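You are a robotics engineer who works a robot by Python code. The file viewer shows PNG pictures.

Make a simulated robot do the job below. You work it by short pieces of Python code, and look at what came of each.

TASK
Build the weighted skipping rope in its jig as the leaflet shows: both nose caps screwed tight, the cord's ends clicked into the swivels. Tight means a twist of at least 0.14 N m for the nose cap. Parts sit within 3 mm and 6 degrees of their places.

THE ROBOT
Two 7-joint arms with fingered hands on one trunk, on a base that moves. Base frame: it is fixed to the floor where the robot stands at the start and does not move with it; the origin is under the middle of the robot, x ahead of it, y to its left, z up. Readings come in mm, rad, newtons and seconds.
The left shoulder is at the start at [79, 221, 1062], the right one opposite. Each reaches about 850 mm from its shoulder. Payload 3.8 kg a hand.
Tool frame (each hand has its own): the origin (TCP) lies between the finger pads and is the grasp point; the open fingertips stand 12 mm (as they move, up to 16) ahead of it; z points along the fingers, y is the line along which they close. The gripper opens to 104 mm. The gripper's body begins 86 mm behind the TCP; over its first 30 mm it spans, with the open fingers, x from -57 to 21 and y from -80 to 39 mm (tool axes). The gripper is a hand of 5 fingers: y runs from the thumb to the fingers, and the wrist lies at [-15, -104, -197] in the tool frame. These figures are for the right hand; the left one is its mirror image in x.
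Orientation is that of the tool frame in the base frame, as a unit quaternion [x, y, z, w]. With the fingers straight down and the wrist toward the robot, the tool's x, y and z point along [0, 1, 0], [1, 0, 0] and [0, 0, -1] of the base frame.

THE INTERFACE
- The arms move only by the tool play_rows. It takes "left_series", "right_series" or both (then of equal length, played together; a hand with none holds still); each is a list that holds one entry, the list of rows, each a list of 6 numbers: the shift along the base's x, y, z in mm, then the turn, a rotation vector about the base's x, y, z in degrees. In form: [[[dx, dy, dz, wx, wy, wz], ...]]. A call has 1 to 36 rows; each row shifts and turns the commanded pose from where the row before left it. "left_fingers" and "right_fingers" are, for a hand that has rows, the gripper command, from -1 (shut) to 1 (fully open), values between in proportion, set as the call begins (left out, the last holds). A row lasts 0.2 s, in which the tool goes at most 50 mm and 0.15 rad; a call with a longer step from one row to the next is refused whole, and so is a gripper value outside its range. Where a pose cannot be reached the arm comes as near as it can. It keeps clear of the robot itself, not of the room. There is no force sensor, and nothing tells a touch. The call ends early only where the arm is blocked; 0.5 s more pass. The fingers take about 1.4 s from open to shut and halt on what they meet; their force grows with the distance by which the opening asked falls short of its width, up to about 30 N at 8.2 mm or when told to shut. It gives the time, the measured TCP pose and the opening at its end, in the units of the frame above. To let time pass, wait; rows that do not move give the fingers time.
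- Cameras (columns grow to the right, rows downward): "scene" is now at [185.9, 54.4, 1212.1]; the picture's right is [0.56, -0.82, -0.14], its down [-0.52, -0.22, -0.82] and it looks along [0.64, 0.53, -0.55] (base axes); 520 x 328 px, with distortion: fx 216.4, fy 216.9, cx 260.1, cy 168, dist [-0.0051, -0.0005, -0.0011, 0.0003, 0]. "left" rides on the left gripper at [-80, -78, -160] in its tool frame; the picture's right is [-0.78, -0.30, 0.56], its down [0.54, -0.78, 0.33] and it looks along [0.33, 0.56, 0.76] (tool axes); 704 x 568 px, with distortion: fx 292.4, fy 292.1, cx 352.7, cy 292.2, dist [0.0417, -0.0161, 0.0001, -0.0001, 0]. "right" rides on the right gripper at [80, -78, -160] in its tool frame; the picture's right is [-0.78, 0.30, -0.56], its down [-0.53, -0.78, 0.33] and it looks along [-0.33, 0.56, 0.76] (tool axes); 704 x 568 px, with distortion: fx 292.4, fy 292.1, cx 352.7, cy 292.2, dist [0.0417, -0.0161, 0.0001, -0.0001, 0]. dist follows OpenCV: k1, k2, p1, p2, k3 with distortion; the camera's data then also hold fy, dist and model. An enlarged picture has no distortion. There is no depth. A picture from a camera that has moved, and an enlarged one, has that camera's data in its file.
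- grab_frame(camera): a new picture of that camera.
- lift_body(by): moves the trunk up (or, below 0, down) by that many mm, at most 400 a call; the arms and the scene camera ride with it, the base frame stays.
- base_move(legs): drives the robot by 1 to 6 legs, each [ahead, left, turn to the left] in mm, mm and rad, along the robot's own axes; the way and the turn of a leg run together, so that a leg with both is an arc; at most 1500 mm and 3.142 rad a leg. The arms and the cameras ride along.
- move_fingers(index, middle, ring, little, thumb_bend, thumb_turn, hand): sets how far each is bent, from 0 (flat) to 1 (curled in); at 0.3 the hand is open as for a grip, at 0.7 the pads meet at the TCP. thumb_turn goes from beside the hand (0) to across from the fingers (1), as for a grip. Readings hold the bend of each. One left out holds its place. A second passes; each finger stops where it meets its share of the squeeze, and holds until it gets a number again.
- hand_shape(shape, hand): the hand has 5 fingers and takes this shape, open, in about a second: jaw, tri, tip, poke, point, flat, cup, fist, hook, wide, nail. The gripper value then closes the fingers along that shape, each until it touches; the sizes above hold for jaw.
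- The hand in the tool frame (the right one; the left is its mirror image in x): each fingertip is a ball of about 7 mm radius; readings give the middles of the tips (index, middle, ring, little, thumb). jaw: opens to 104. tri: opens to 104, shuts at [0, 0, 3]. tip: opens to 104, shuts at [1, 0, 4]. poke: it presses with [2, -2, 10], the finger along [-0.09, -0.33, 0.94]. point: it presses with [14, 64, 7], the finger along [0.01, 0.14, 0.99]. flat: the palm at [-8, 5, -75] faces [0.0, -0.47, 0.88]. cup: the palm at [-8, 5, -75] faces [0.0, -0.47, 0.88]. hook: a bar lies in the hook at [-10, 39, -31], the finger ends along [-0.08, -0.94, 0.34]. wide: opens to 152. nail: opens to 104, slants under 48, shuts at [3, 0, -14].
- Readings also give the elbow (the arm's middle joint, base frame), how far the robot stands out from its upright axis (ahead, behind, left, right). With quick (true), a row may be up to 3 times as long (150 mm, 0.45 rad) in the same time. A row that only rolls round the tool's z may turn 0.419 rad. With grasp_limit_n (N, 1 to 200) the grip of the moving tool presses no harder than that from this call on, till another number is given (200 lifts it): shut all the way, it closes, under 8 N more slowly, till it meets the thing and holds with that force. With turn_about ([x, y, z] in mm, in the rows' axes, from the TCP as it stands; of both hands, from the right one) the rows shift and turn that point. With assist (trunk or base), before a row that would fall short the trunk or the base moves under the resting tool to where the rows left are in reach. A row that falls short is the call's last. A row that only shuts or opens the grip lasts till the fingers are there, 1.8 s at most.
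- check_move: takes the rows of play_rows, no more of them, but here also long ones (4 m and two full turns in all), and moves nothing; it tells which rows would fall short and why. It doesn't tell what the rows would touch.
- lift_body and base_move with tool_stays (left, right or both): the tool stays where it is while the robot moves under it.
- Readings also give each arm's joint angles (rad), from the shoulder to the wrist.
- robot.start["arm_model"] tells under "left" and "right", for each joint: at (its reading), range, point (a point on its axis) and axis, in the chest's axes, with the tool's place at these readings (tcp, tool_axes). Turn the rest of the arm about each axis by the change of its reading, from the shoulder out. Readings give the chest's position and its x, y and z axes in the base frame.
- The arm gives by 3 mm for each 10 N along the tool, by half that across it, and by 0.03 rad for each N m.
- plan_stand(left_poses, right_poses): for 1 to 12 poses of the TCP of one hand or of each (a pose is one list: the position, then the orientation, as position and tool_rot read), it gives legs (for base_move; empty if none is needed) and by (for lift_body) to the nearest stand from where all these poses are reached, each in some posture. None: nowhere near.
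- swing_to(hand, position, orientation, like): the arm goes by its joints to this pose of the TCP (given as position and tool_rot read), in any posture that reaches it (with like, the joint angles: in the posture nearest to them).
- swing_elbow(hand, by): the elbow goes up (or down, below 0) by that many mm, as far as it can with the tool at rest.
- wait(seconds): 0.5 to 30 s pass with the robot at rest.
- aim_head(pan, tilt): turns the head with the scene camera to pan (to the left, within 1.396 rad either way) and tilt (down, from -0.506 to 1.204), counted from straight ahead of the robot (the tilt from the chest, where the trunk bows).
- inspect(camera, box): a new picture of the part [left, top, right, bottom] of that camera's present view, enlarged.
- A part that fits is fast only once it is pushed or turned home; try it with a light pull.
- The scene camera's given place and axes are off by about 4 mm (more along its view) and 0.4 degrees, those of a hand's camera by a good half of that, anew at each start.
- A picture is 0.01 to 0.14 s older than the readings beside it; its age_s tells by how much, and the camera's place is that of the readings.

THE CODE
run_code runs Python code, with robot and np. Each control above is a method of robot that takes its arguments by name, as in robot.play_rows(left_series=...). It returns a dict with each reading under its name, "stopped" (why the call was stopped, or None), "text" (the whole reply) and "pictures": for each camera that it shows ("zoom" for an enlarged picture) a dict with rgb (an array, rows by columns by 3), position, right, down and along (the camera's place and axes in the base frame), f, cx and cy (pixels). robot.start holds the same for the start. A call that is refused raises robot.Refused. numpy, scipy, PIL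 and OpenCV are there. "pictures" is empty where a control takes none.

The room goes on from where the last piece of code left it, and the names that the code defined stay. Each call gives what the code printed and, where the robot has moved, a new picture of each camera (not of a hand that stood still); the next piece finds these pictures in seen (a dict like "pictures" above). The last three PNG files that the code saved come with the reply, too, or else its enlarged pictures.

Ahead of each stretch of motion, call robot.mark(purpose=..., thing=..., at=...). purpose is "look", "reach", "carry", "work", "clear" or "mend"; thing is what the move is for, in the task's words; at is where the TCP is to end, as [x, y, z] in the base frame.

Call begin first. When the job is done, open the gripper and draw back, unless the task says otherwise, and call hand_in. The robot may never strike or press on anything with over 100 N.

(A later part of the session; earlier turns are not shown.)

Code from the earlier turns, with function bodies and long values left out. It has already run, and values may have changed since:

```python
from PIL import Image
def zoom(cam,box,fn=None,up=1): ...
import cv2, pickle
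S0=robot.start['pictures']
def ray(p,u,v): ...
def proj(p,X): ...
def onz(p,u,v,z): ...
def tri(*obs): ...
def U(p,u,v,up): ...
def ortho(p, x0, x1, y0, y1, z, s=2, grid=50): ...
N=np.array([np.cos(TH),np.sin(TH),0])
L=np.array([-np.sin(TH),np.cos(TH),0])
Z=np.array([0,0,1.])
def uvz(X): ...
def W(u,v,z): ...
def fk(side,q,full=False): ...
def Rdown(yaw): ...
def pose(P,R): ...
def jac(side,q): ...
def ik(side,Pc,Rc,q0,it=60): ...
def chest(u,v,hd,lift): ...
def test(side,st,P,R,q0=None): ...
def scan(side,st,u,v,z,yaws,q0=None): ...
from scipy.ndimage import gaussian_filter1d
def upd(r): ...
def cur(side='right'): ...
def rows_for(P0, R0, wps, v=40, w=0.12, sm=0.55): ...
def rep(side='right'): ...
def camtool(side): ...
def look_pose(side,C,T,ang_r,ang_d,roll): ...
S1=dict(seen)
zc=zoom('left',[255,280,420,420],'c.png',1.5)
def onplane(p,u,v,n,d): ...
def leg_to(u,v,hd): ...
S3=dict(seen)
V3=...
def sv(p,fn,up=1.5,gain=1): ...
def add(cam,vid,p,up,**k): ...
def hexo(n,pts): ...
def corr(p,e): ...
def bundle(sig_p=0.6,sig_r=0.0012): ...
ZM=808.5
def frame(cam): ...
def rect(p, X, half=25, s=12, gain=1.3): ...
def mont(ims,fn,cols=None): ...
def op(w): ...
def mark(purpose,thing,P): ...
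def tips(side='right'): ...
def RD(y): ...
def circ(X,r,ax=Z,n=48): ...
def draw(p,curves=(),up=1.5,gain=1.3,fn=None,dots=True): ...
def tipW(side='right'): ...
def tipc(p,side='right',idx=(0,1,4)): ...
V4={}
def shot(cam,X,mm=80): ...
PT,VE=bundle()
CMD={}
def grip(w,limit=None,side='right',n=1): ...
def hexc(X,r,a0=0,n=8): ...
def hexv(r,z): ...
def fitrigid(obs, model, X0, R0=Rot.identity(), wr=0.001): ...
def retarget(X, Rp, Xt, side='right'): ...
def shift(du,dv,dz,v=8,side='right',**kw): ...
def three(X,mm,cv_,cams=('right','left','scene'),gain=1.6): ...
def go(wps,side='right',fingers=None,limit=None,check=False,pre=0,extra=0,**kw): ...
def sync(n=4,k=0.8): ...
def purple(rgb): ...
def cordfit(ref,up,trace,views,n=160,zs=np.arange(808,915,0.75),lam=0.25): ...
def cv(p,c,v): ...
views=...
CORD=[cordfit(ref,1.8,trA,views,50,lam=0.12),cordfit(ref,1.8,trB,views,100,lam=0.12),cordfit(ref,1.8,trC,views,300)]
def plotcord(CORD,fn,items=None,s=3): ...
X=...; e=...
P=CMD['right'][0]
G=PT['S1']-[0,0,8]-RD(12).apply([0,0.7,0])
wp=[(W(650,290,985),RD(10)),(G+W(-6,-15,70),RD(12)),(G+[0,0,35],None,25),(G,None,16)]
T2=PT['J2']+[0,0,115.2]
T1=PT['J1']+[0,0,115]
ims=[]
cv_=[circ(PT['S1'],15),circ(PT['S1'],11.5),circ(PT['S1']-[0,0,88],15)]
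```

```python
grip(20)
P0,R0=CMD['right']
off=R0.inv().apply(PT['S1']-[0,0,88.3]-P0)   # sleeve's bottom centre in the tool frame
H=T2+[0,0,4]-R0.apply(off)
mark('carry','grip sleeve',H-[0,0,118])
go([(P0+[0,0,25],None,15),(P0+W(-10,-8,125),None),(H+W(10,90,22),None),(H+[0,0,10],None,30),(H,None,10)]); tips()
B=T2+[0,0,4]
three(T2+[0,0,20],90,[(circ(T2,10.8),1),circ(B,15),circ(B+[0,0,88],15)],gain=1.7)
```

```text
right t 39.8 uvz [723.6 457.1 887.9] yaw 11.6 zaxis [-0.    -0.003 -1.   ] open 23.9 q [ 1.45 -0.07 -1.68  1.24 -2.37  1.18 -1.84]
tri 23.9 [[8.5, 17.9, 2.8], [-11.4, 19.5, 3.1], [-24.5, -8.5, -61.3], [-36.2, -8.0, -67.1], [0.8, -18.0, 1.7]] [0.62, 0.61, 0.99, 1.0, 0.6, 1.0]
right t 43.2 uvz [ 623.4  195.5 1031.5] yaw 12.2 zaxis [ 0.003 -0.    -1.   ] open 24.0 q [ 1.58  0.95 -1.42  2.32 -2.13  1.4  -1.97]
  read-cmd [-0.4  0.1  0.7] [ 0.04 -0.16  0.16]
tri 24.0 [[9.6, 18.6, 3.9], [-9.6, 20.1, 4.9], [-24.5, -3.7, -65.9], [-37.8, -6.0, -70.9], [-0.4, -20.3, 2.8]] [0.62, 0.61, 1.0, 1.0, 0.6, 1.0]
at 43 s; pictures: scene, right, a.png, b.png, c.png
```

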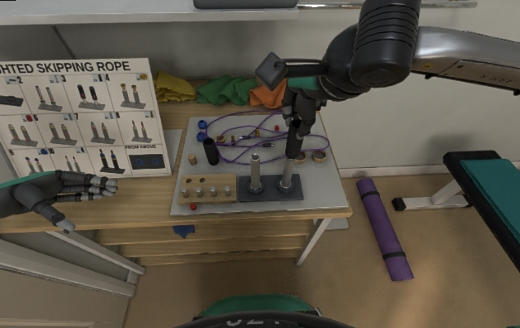

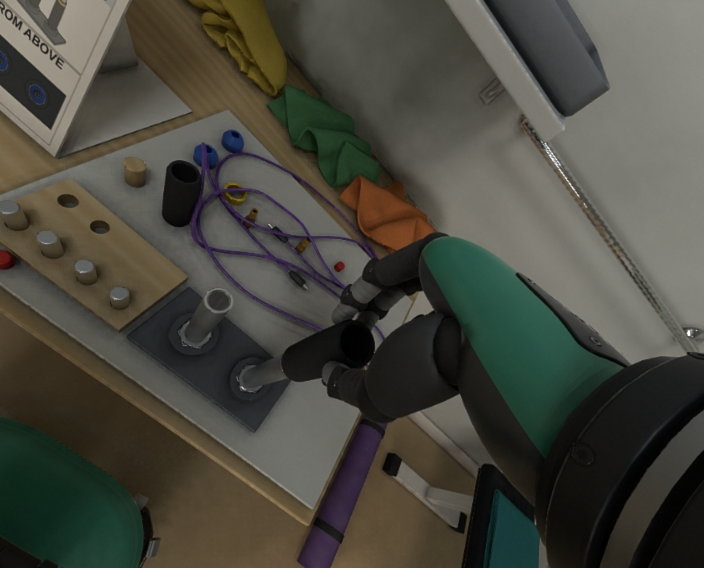

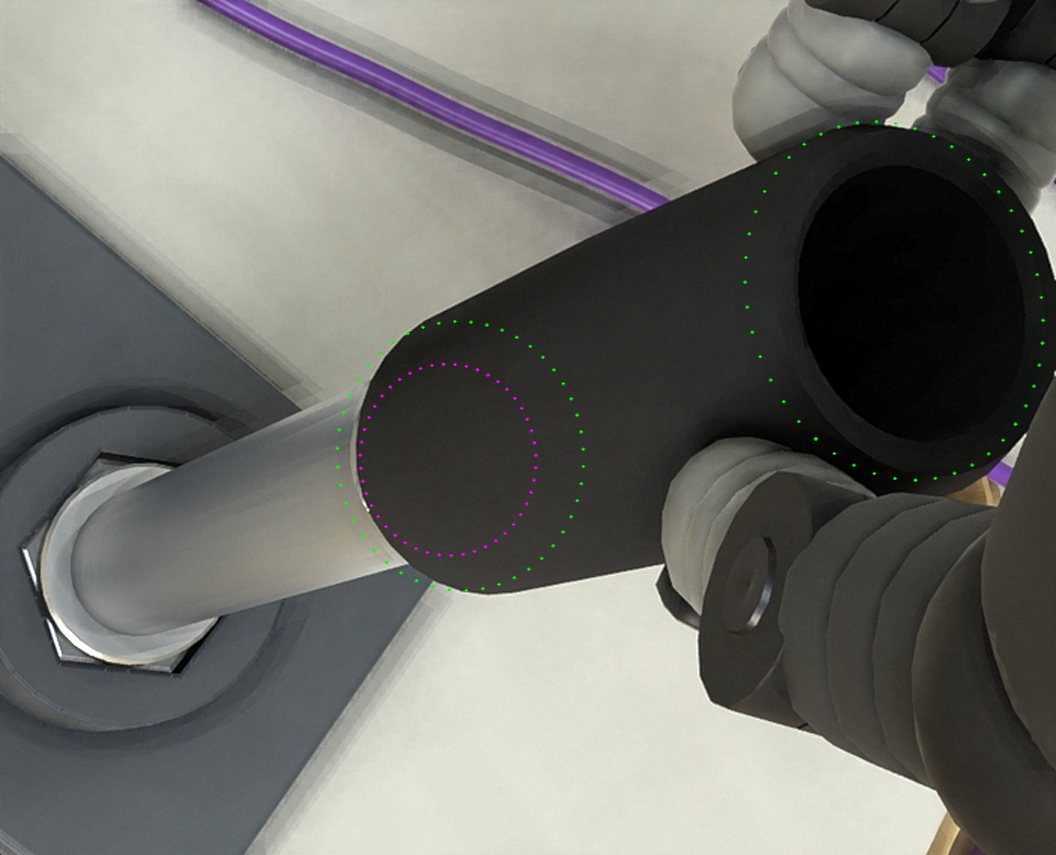

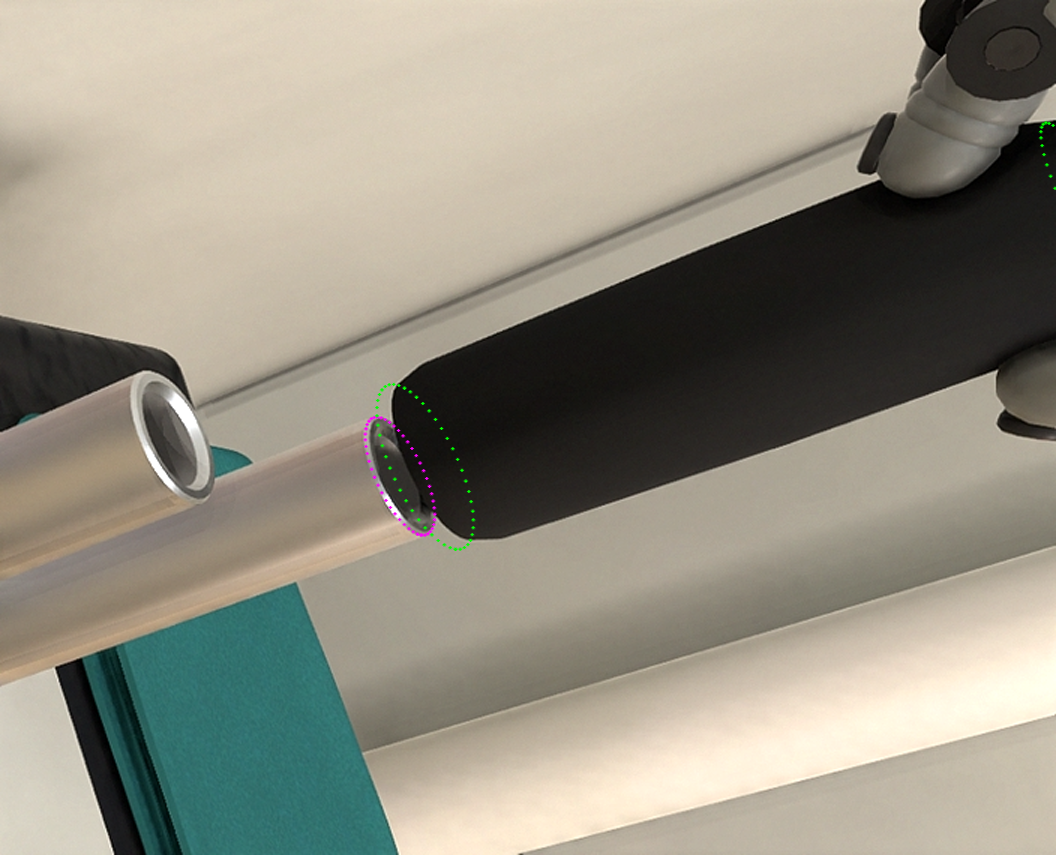

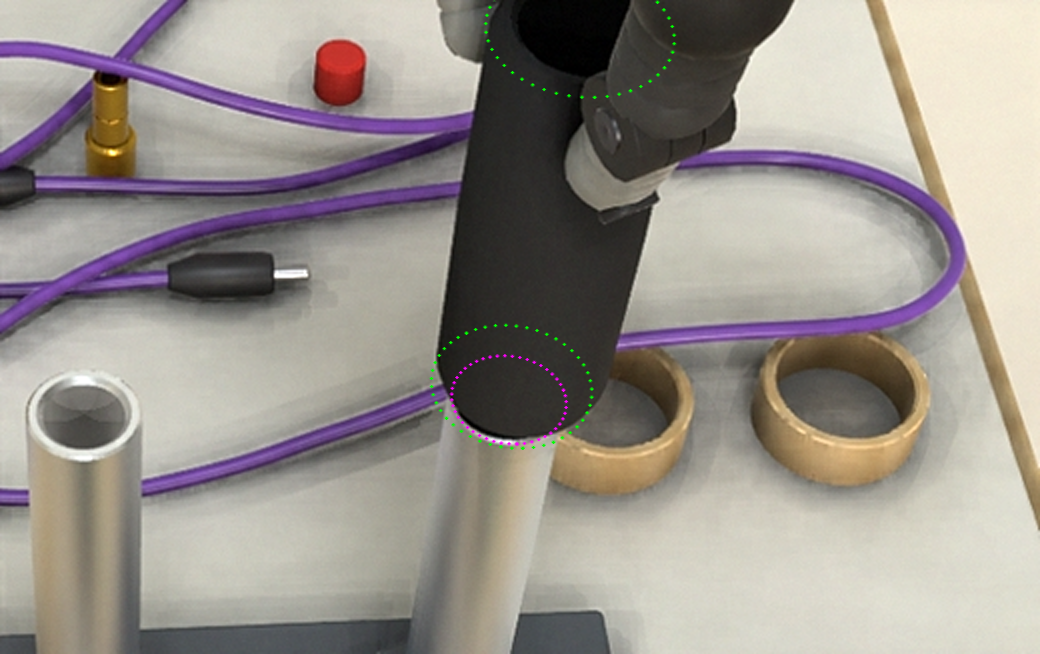

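```python
from scipy.ndimage import gaussian_filter
def sil(p,X,r,z0,z1,win=3.0,slope=0.05,zref=0,show=None,st=0.05):
    # outline of an upright cylinder through X between X.z+z0 and X.z+z1: side direction, offset at zref, slope, radius
    d=X-p['position']; e=np.cross(Z,d); e/=np.linalg.norm(e)
    zs=np.linspace(z0,z1,40); ss=np.arange(-r-win-3,r+win+3,st)
    pts=X+zs[:,None,None]*Z+ss[None,:,None]*e
    uv=proj(p,pts.reshape(-1,3)).astype(np.float32).reshape(len(zs),len(ss),2)
    im=cv2.remap(p['rgb'].astype(np.float32),uv[...,0],uv[...,1],cv2.INTER_CUBIC,borderMode=cv2.BORDER_REPLICATE)
    g=np.linalg.norm(gaussian_filter1d(np.sqrt(np.maximum(im,0)+4),0.2/st,axis=1,order=1),axis=2)
    g=np.minimum(g,np.percentile(g,98.5)*1.5)
    best=(-1,)
    for sl in (np.linspace(-slope,slope,41) if slope else [0.]):
        pr=np.mean([np.interp(ss+sl*(z-zref),ss,g[i]) for i,z in enumerate(zs)],0)
        for rr in np.arange(r-0.7,r+0.71,0.05):
            oo=np.arange(-win,win,st); sc=np.sqrt(np.interp(oo-rr,ss,pr))+np.sqrt(np.interp(oo+rr,ss,pr)); k=sc.argmax()
            if sc[k]>best[0]: best=(sc[k],oo[k],sl,rr)
    _,o,sl,rr=best
    if show is not None:
        for sg in (-1,1): show.append((X+np.outer(zs[::3],Z)+np.outer(o+sl*(zs[::3]-zref)+sg*rr,e),3))
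    return e,o,sl,rr
def align(T,B,rp,zr,cams=('left','scene','right'),rt=10.8,tr=(-45,-14),mm=70,slope=0.05,extra=(),zc=5,gain=1.6,win=3.0,wts=None):
    # T: target's top centre; B: the held part's expected bottom centre; returns part - target (sideways) and lean
    A=[];b=[];sl_=[];ims=[];w=[]
    for c in cams:
        p=shot(c,T+[0,0,zc],mm); V4[c]=p; sh=[]
        e,o,s,rr=sil(p,T,rt,*tr,slope=0,win=2.5,show=sh)
        e2,o2,s2,r2=sil(p,np.array([T[0],T[1],B[2]]),rp,*(zr[c] if isinstance(zr,dict) else zr),slope=slope,show=sh,win=win)
        print('%6s e=%s target %.2f r%.2f | part %.2f r%.2f lean %.1f deg -> %.2f'%(c,np.round([e@N,e@L],2),o,rr,o2,r2,np.degrees(s2),o2-o))
        A.append([e@N,e@L]); b.append(o2-o); sl_.append(s2); w.append((wts or {}).get(c,1))
        ims.append(draw(p,sh+list(extra),1 if c!='scene' else 704/520,gain))
    mont(ims,'a.png',2); A=np.array(A); w=np.array(w)
    x=np.linalg.lstsq(A*w[:,None],np.array(b)*w,rcond=None)[0]; s=np.linalg.lstsq(A*w[:,None],np.array(sl_)*w,rcond=None)[0]
    print('offset u,v',x.round(2),'resid',(A@x-b).round(2),'lean deg',np.degrees(s).round(1)); return x,s
x,s_=align(T2,B,15.3,(8,55),mm=100,zc=10)
```

```text
left e=[0.98 0.22] target -0.00 r11.05 | part 0.10 r16.00 lean 0.4 deg -> 0.10
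 scene e=[0.28 0.96] target 0.55 r11.00 | part -1.15 r16.00 lean -0.3 deg -> -1.70
 right e=[0.55 0.83] target 0.95 r11.15 | part -0.55 r16.00 lean 0.4 deg -> -1.50
offset u,v [ 0.52 -2.01] resid [-0.04 -0.09  0.11] lean deg [ 0.6 -0.2]
at 43 s; pictures: a.png
```

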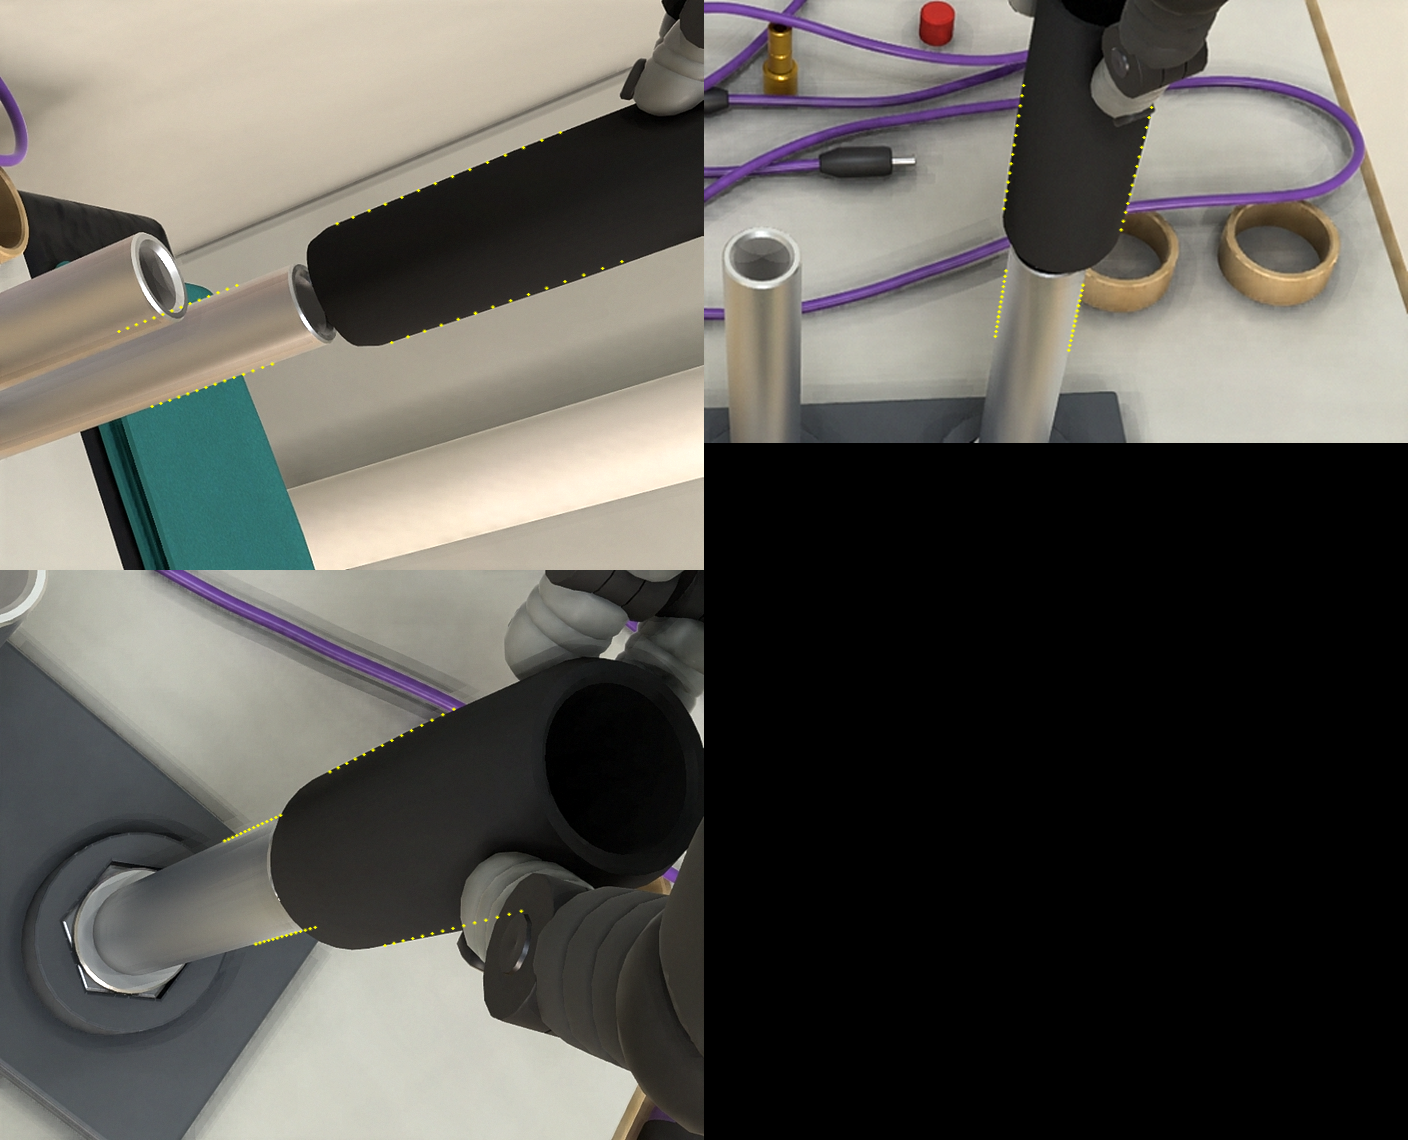

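```python
P=CMD['right'][0]; c_=W(-x[0],-x[1],0)
go([(P+c_+[0,0,-2.5],None,2.5),(P+c_+[0,0,-14],None,4)],sm=0.35)
B=T2+[0,0,-10]
x,s_=align(T2,B,16,(8,55),mm=100,zc=0,tr=(-55,-28))
```

```text
right t 44.5 uvz [ 624.6  196.8 1015.9] yaw 12.2 zaxis [ 0.001 -0.001 -1.   ] open 24.1 q [ 1.56  0.94 -1.44  2.31 -2.18  1.38 -1.96]
  read-cmd [ 1.2 -0.5 -0.9] [-0.06 -0.1   0.16]
  left e=[0.98 0.22] target -0.10 r11.00 | part 0.95 r16.30 lean 0.0 deg -> 1.05
 scene e=[0.28 0.96] target -0.05 r10.40 | part 0.85 r16.20 lean 0.0 deg -> 0.90
 right e=[0.56 0.83] target 0.30 r11.05 | part 0.90 r16.30 lean 0.0 deg -> 0.60
offset u,v [0.87 0.46] resid [-0.1  -0.21  0.27] lean deg [0. 0.]
at 45 s; pictures: scene, right, a.png
```

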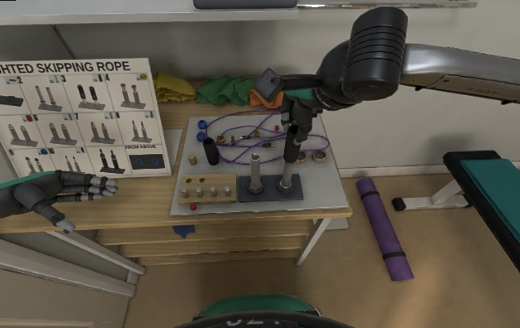

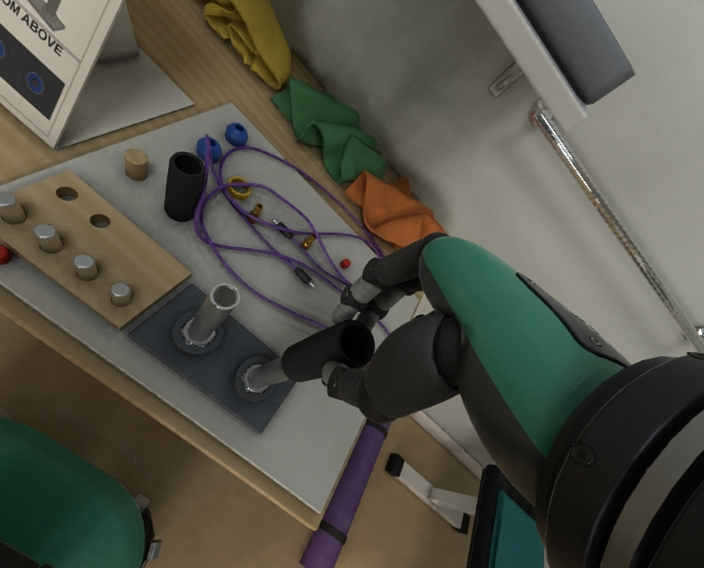

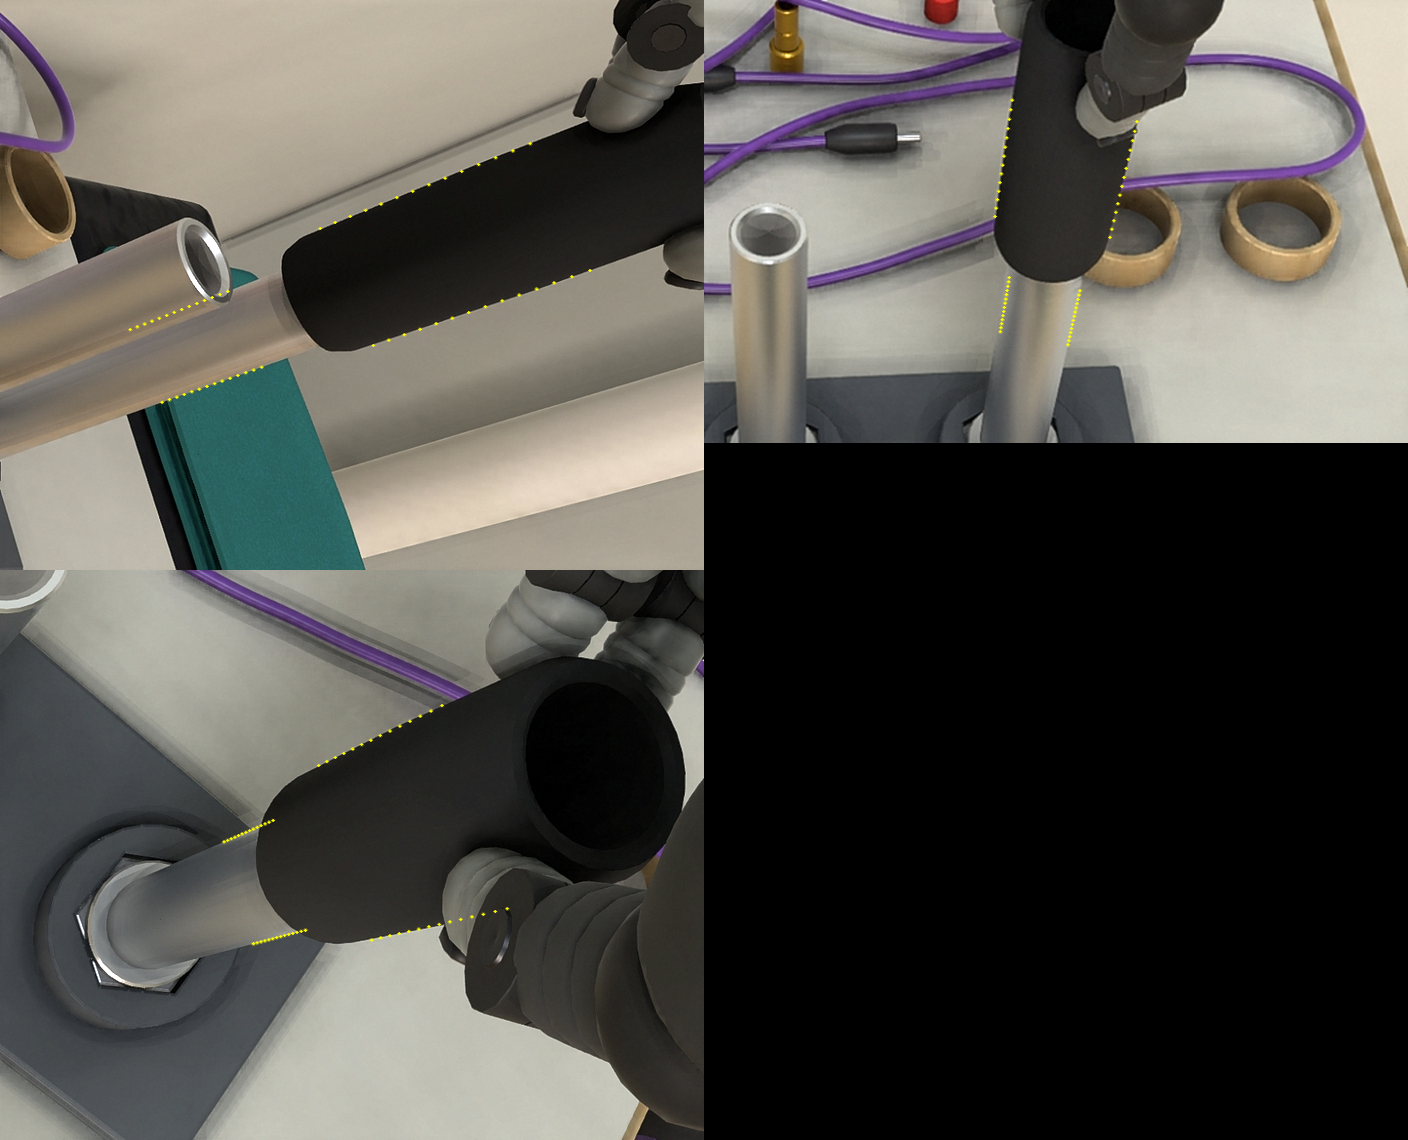

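```python
P=CMD['right'][0]; c_=W(-0.7,-0.3,0)
go([(P+c_+[0,0,-20],None,16),(P+c_+[0,0,-90],None,22),(P+c_+[0,0,-105],None,8)])
B=np.array([T2[0],T2[1],832.6])
three(T2+[0,0,-55],150,[(circ(T2,11),1),circ(B,15),circ(B+[0,0,88],15)],gain=1.7,cams=('left','scene'))
```

```text
right t 46.4 uvz [622.8 197.5 911.9] yaw 12.2 zaxis [ 0.003 -0.    -1.   ] open 23.9 q [ 1.36  0.93 -1.6   2.26 -2.49  1.24 -1.88]
  read-cmd [0.1 0.4 0.1] [ 0.04 -0.16  0.16]
at 46 s; pictures: scene, right, a.png, b.png
```

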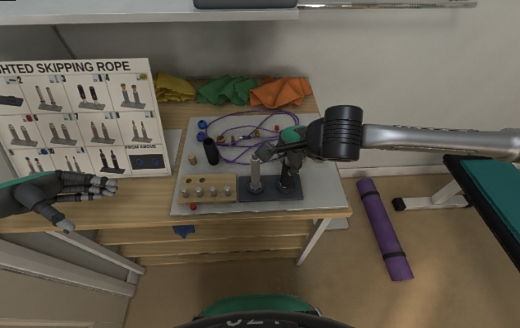

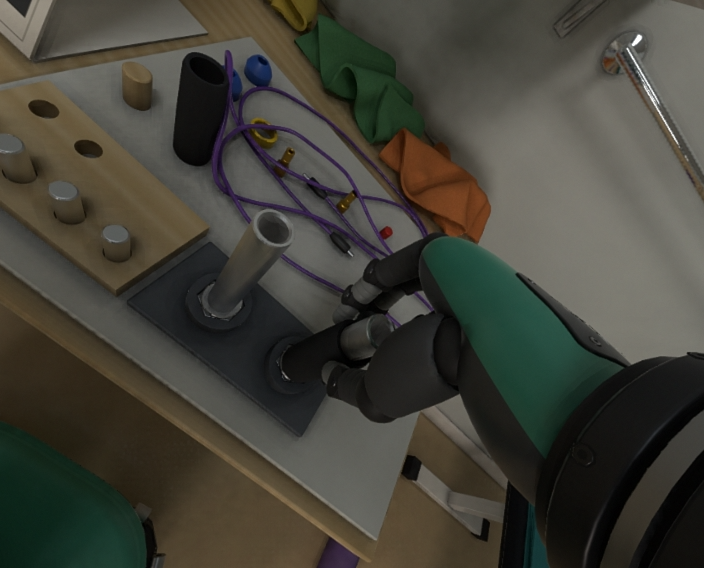

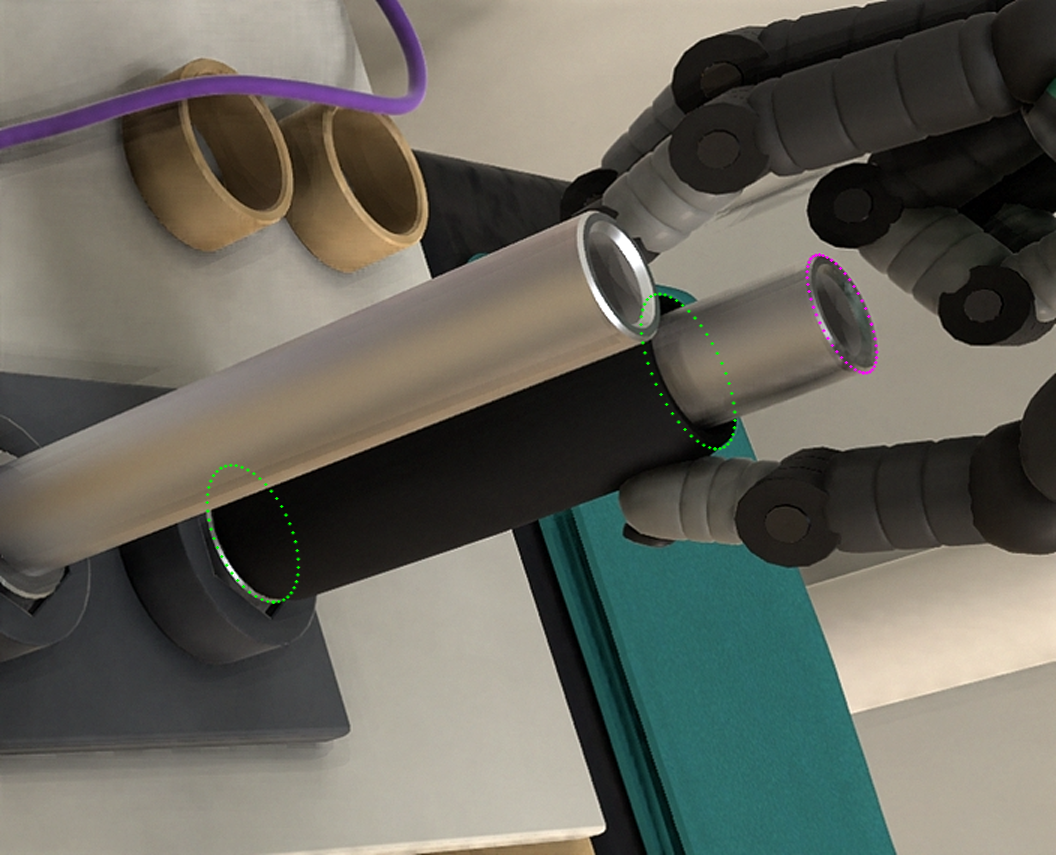

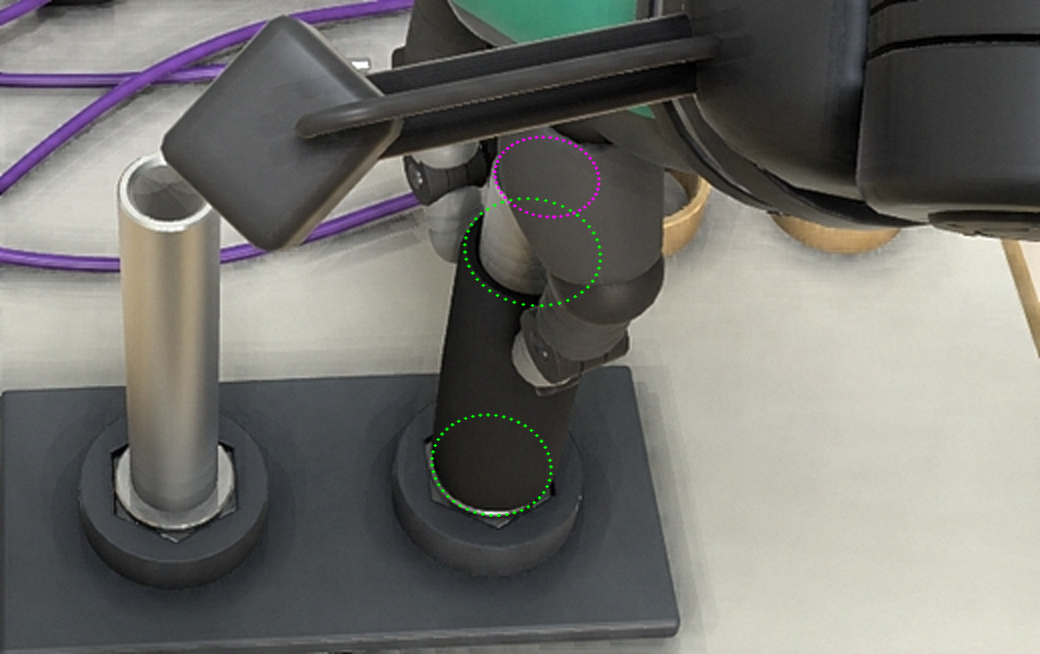

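```python
P=CMD['right'][0]
mark('clear','grip sleeve',P+[0,0,60])
go([(P+[0,0,58],None,28)],fingers=op(46),pre=2); sync()
G=PT['S2']-[0,0,7]-RD(35).apply([0,0.5,0])
mark('reach','grip sleeve',G)
go([(W(660,290,982),RD(22)),(G+W(-5,-8,62),RD(35)),(G+[0,0,30],None,25),(G,None,15)])
cv_=[circ(PT['S2'],15),circ(PT['S2'],12)]
for c,fn in zip(('right','left'),'ab'):
    p=shot(c,PT['S2']+[0,0,-20],120); draw(p,cv_+tipc(p),1.5,1.7,fn=fn+'.png')
```

```text
right t 49.1 uvz [622.5 196.  969.6] yaw 12.2 zaxis [ 0.003 -0.    -1.   ] open 46.2 q [ 1.46  0.94 -1.51  2.31 -2.33  1.33 -1.92]
  read-cmd [-0.1 -1.1 -0.2] [ 0.04 -0.16  0.16]
sync [ 0.2 -0.2 -0.1] [ 0.01 -0.11  0.13]
right t 51.5 uvz [723.2 396.7 890.4] yaw 34.4 zaxis [-0.002  0.001 -1.   ] open 46.2 q [ 1.4   0.23 -1.6   1.47 -2.26  0.96 -2.33]
  read-cmd [-0.4  0.8  0.4] [ 0.04  0.11 -0.56]
at 52 s; pictures: scene, right, a.png, b.png
```

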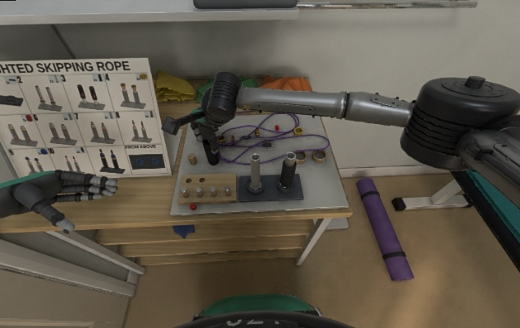

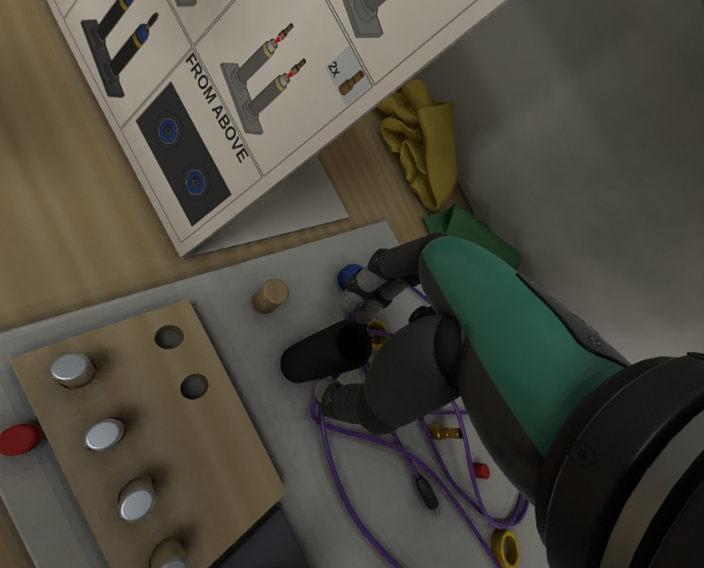

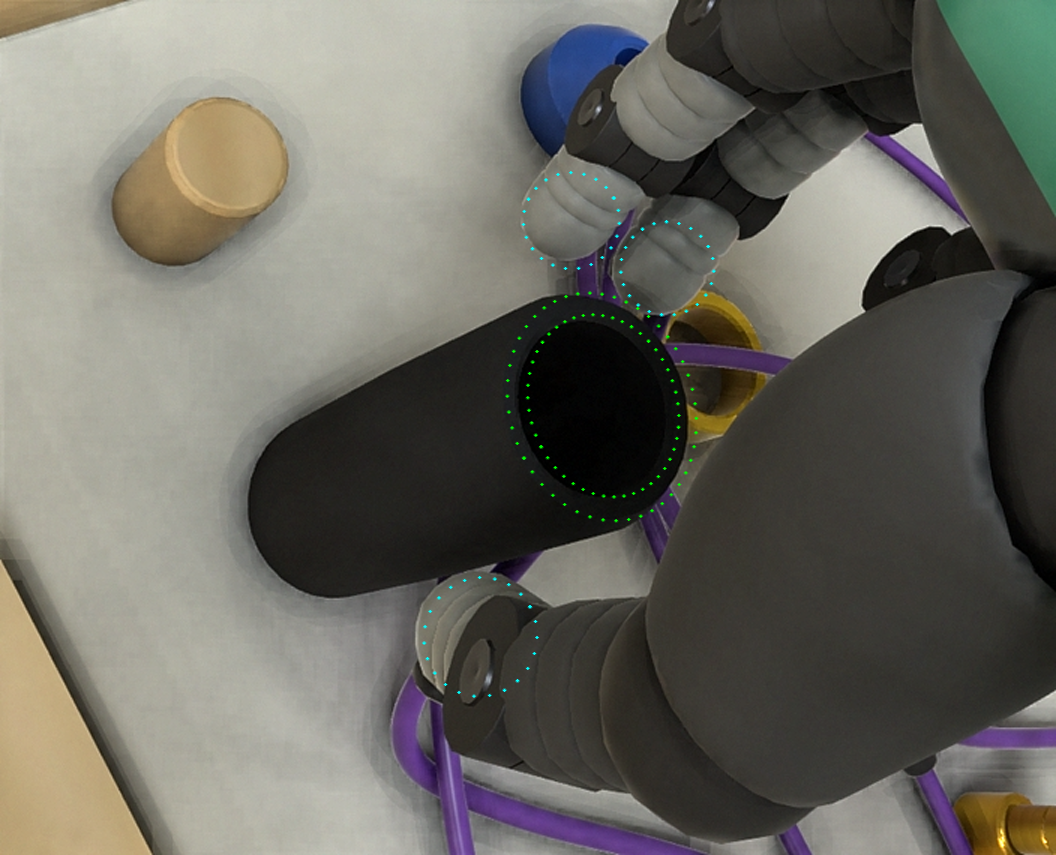

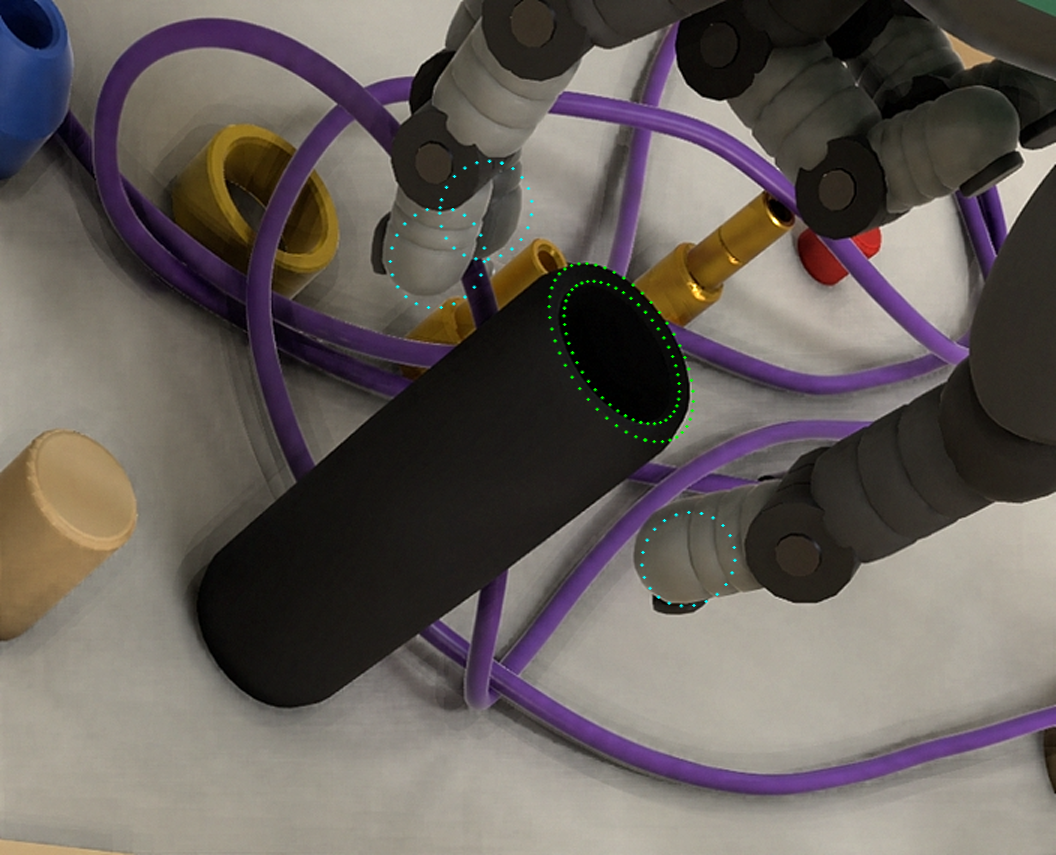

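```python
grip(20)
P0,R0=CMD['right']
off=R0.inv().apply(PT['S2']-[0,0,88.3]-P0); R1=RD(25)
H=T1+[0,0,4]-R1.apply(off)
mark('carry','grip sleeve',H-[0,0,118])
go([(P0+[0,0,40],None,15),(P0+W(-4,0,100),None,30),(H+W(45,55,16),R1),(H+[0,0,9],None,30),(H,None,10)]); tips()
B=T1+[0,0,4]
x,s_=align(T1,B,16.2,(8,55),mm=100,zc=10,rt=11)
```

```text
right t 52.8 uvz [723.2 396.4 890.6] yaw 34.4 zaxis [-0.002  0.001 -1.   ] open 23.4 q [ 1.4   0.23 -1.6   1.47 -2.26  0.97 -2.33]
tri 23.4 [[8.8, 18.9, 3.1], [-8.4, 20.5, 2.8], [-25.2, -6.7, -61.2], [-35.2, -8.6, -67.5], [-0.4, -17.5, 1.3]] [0.61, 0.61, 0.99, 1.0, 0.6, 1.0]
right t 55.7 uvz [ 624.   275.4 1031.5] yaw 24.8 zaxis [ 0.002 -0.001 -1.   ] open 24.3 q [ 1.61  0.71 -1.45  2.19 -2.11  1.34 -2.06]
  read-cmd [ 0.  -0.1 -0.4] [-0.05 -0.1  -0.21]
tri 24.3 [[8.8, 19.2, 3.7], [-9.5, 19.1, 4.5], [-24.8, -3.8, -65.9], [-36.9, -6.1, -69.7], [-0.5, -18.8, 1.7]] [0.61, 0.61, 1.0, 1.0, 0.6, 1.0]
  left e=[0.97 0.26] target -0.10 r11.05 | part 0.05 r16.25 lean 0.9 deg -> 0.15
 scene e=[0.03 1.  ] target -0.00 r10.95 | part -1.25 r16.15 lean 2.0 deg -> -1.25
 right e=[0.37 0.93] target 0.70 r10.55 | part -0.50 r16.30 lean 2.0 deg -> -1.20
offset u,v [ 0.48 -1.36] resid [-0.04 -0.09  0.11] lean deg [0.4 2. ]
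at 56 s; pictures: scene, right, a.png
```

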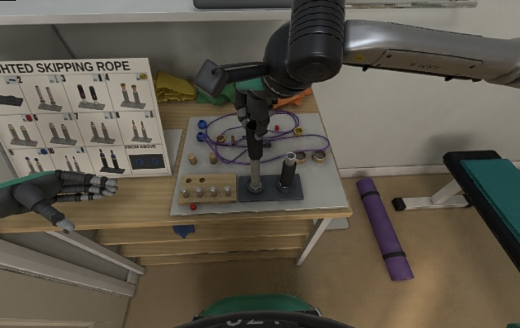

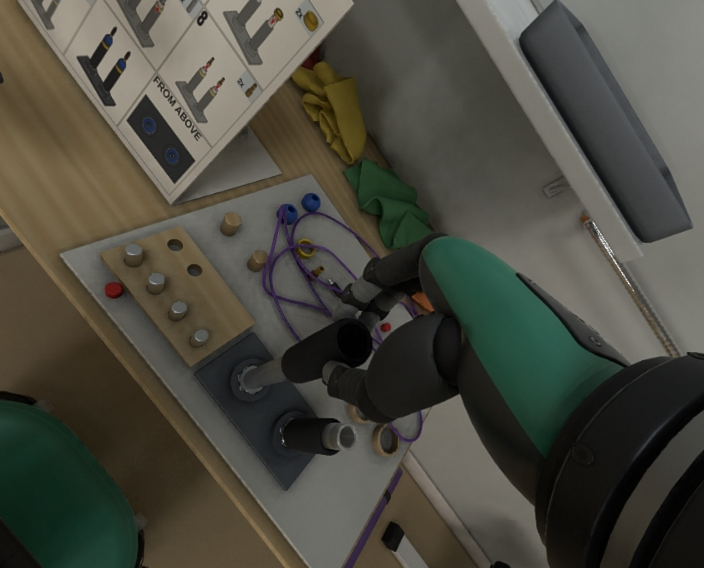

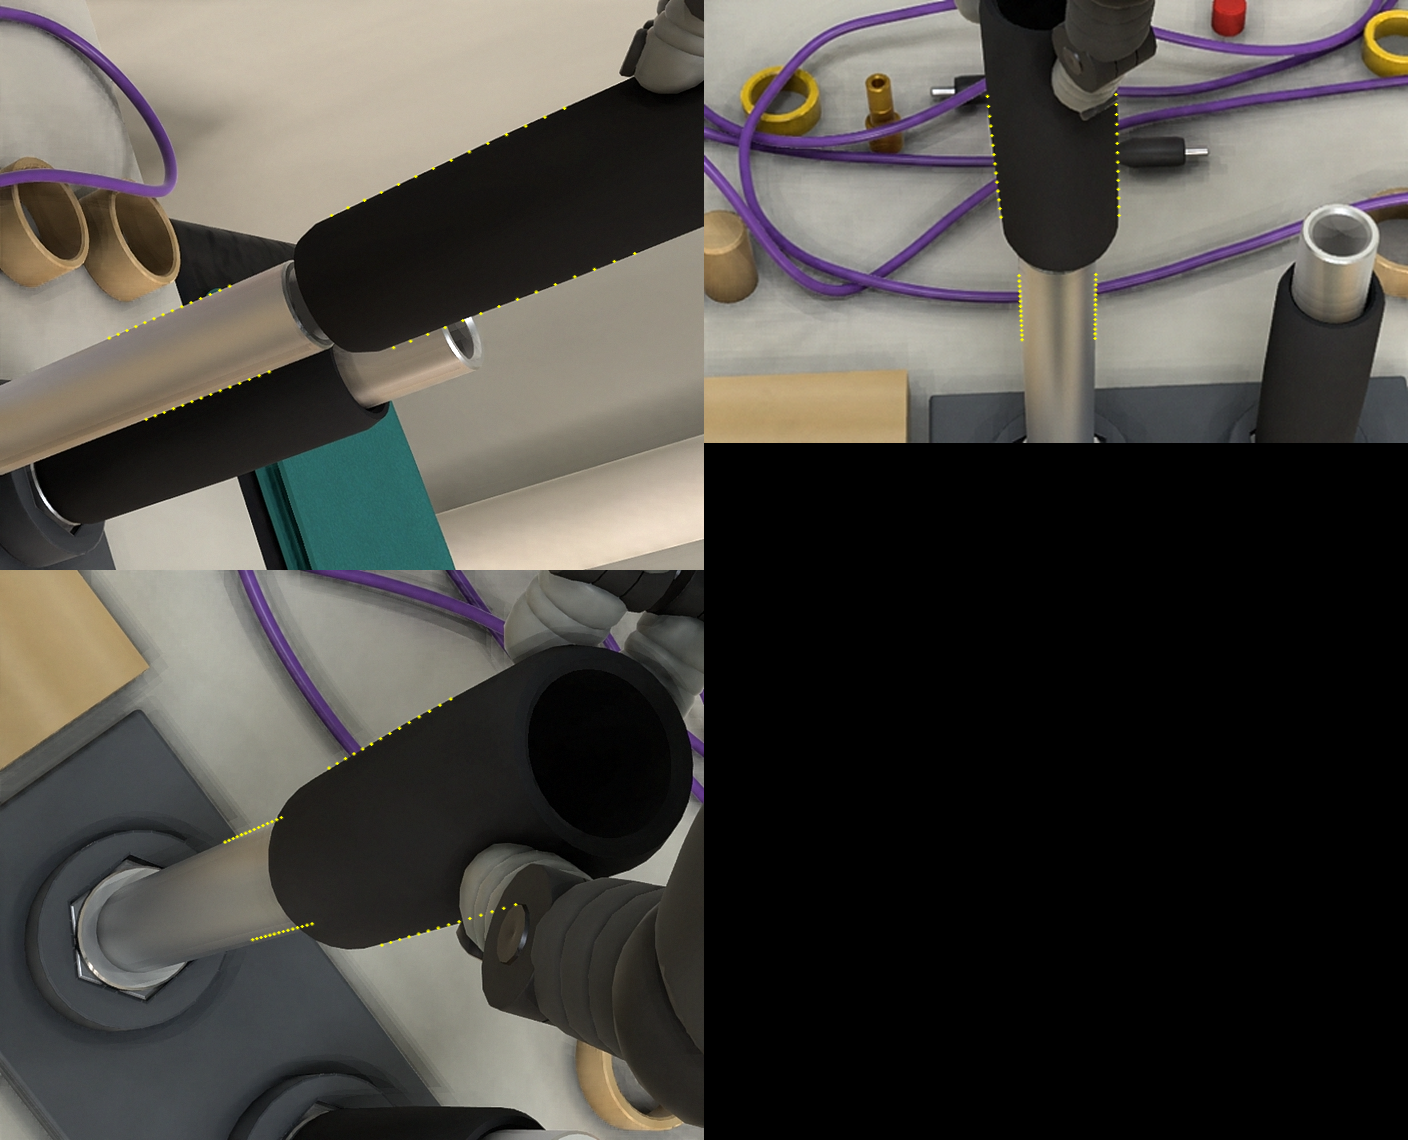

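```python
P=CMD['right'][0]; c_=W(-0.6,1.1,0)
go([(P+c_+[0,0,-2.5],None,2.5),(P+c_+[0,0,-13],None,4)],sm=0.35)
B=T1+[0,0,-9]
x,s_=align(T1,B,16.2,(8,55),mm=100,zc=0,tr=(-55,-28),rt=11)
```

```text
right t 57.2 uvz [ 622.7  276.5 1018.3] yaw 24.8 zaxis [ 0.002 -0.001 -1.   ] open 24.2 q [ 1.58  0.71 -1.47  2.2  -2.15  1.33 -2.05]
  read-cmd [-0.8 -0.1 -0.6] [-0.05 -0.1  -0.21]
  left e=[0.97 0.26] target -0.25 r11.00 | part -0.95 r16.30 lean 1.0 deg -> -0.70
 scene e=[0.03 1.  ] target -0.00 r10.95 | part 0.10 r16.20 lean 1.1 deg -> 0.10
 right e=[0.37 0.93] target 0.60 r11.05 | part 0.50 r16.55 lean 1.3 deg -> -0.10
offset u,v [-0.75  0.15] resid [ 0.01  0.03 -0.04] lean deg [0.7 1.1]
at 57 s; pictures: scene, right, a.png
```

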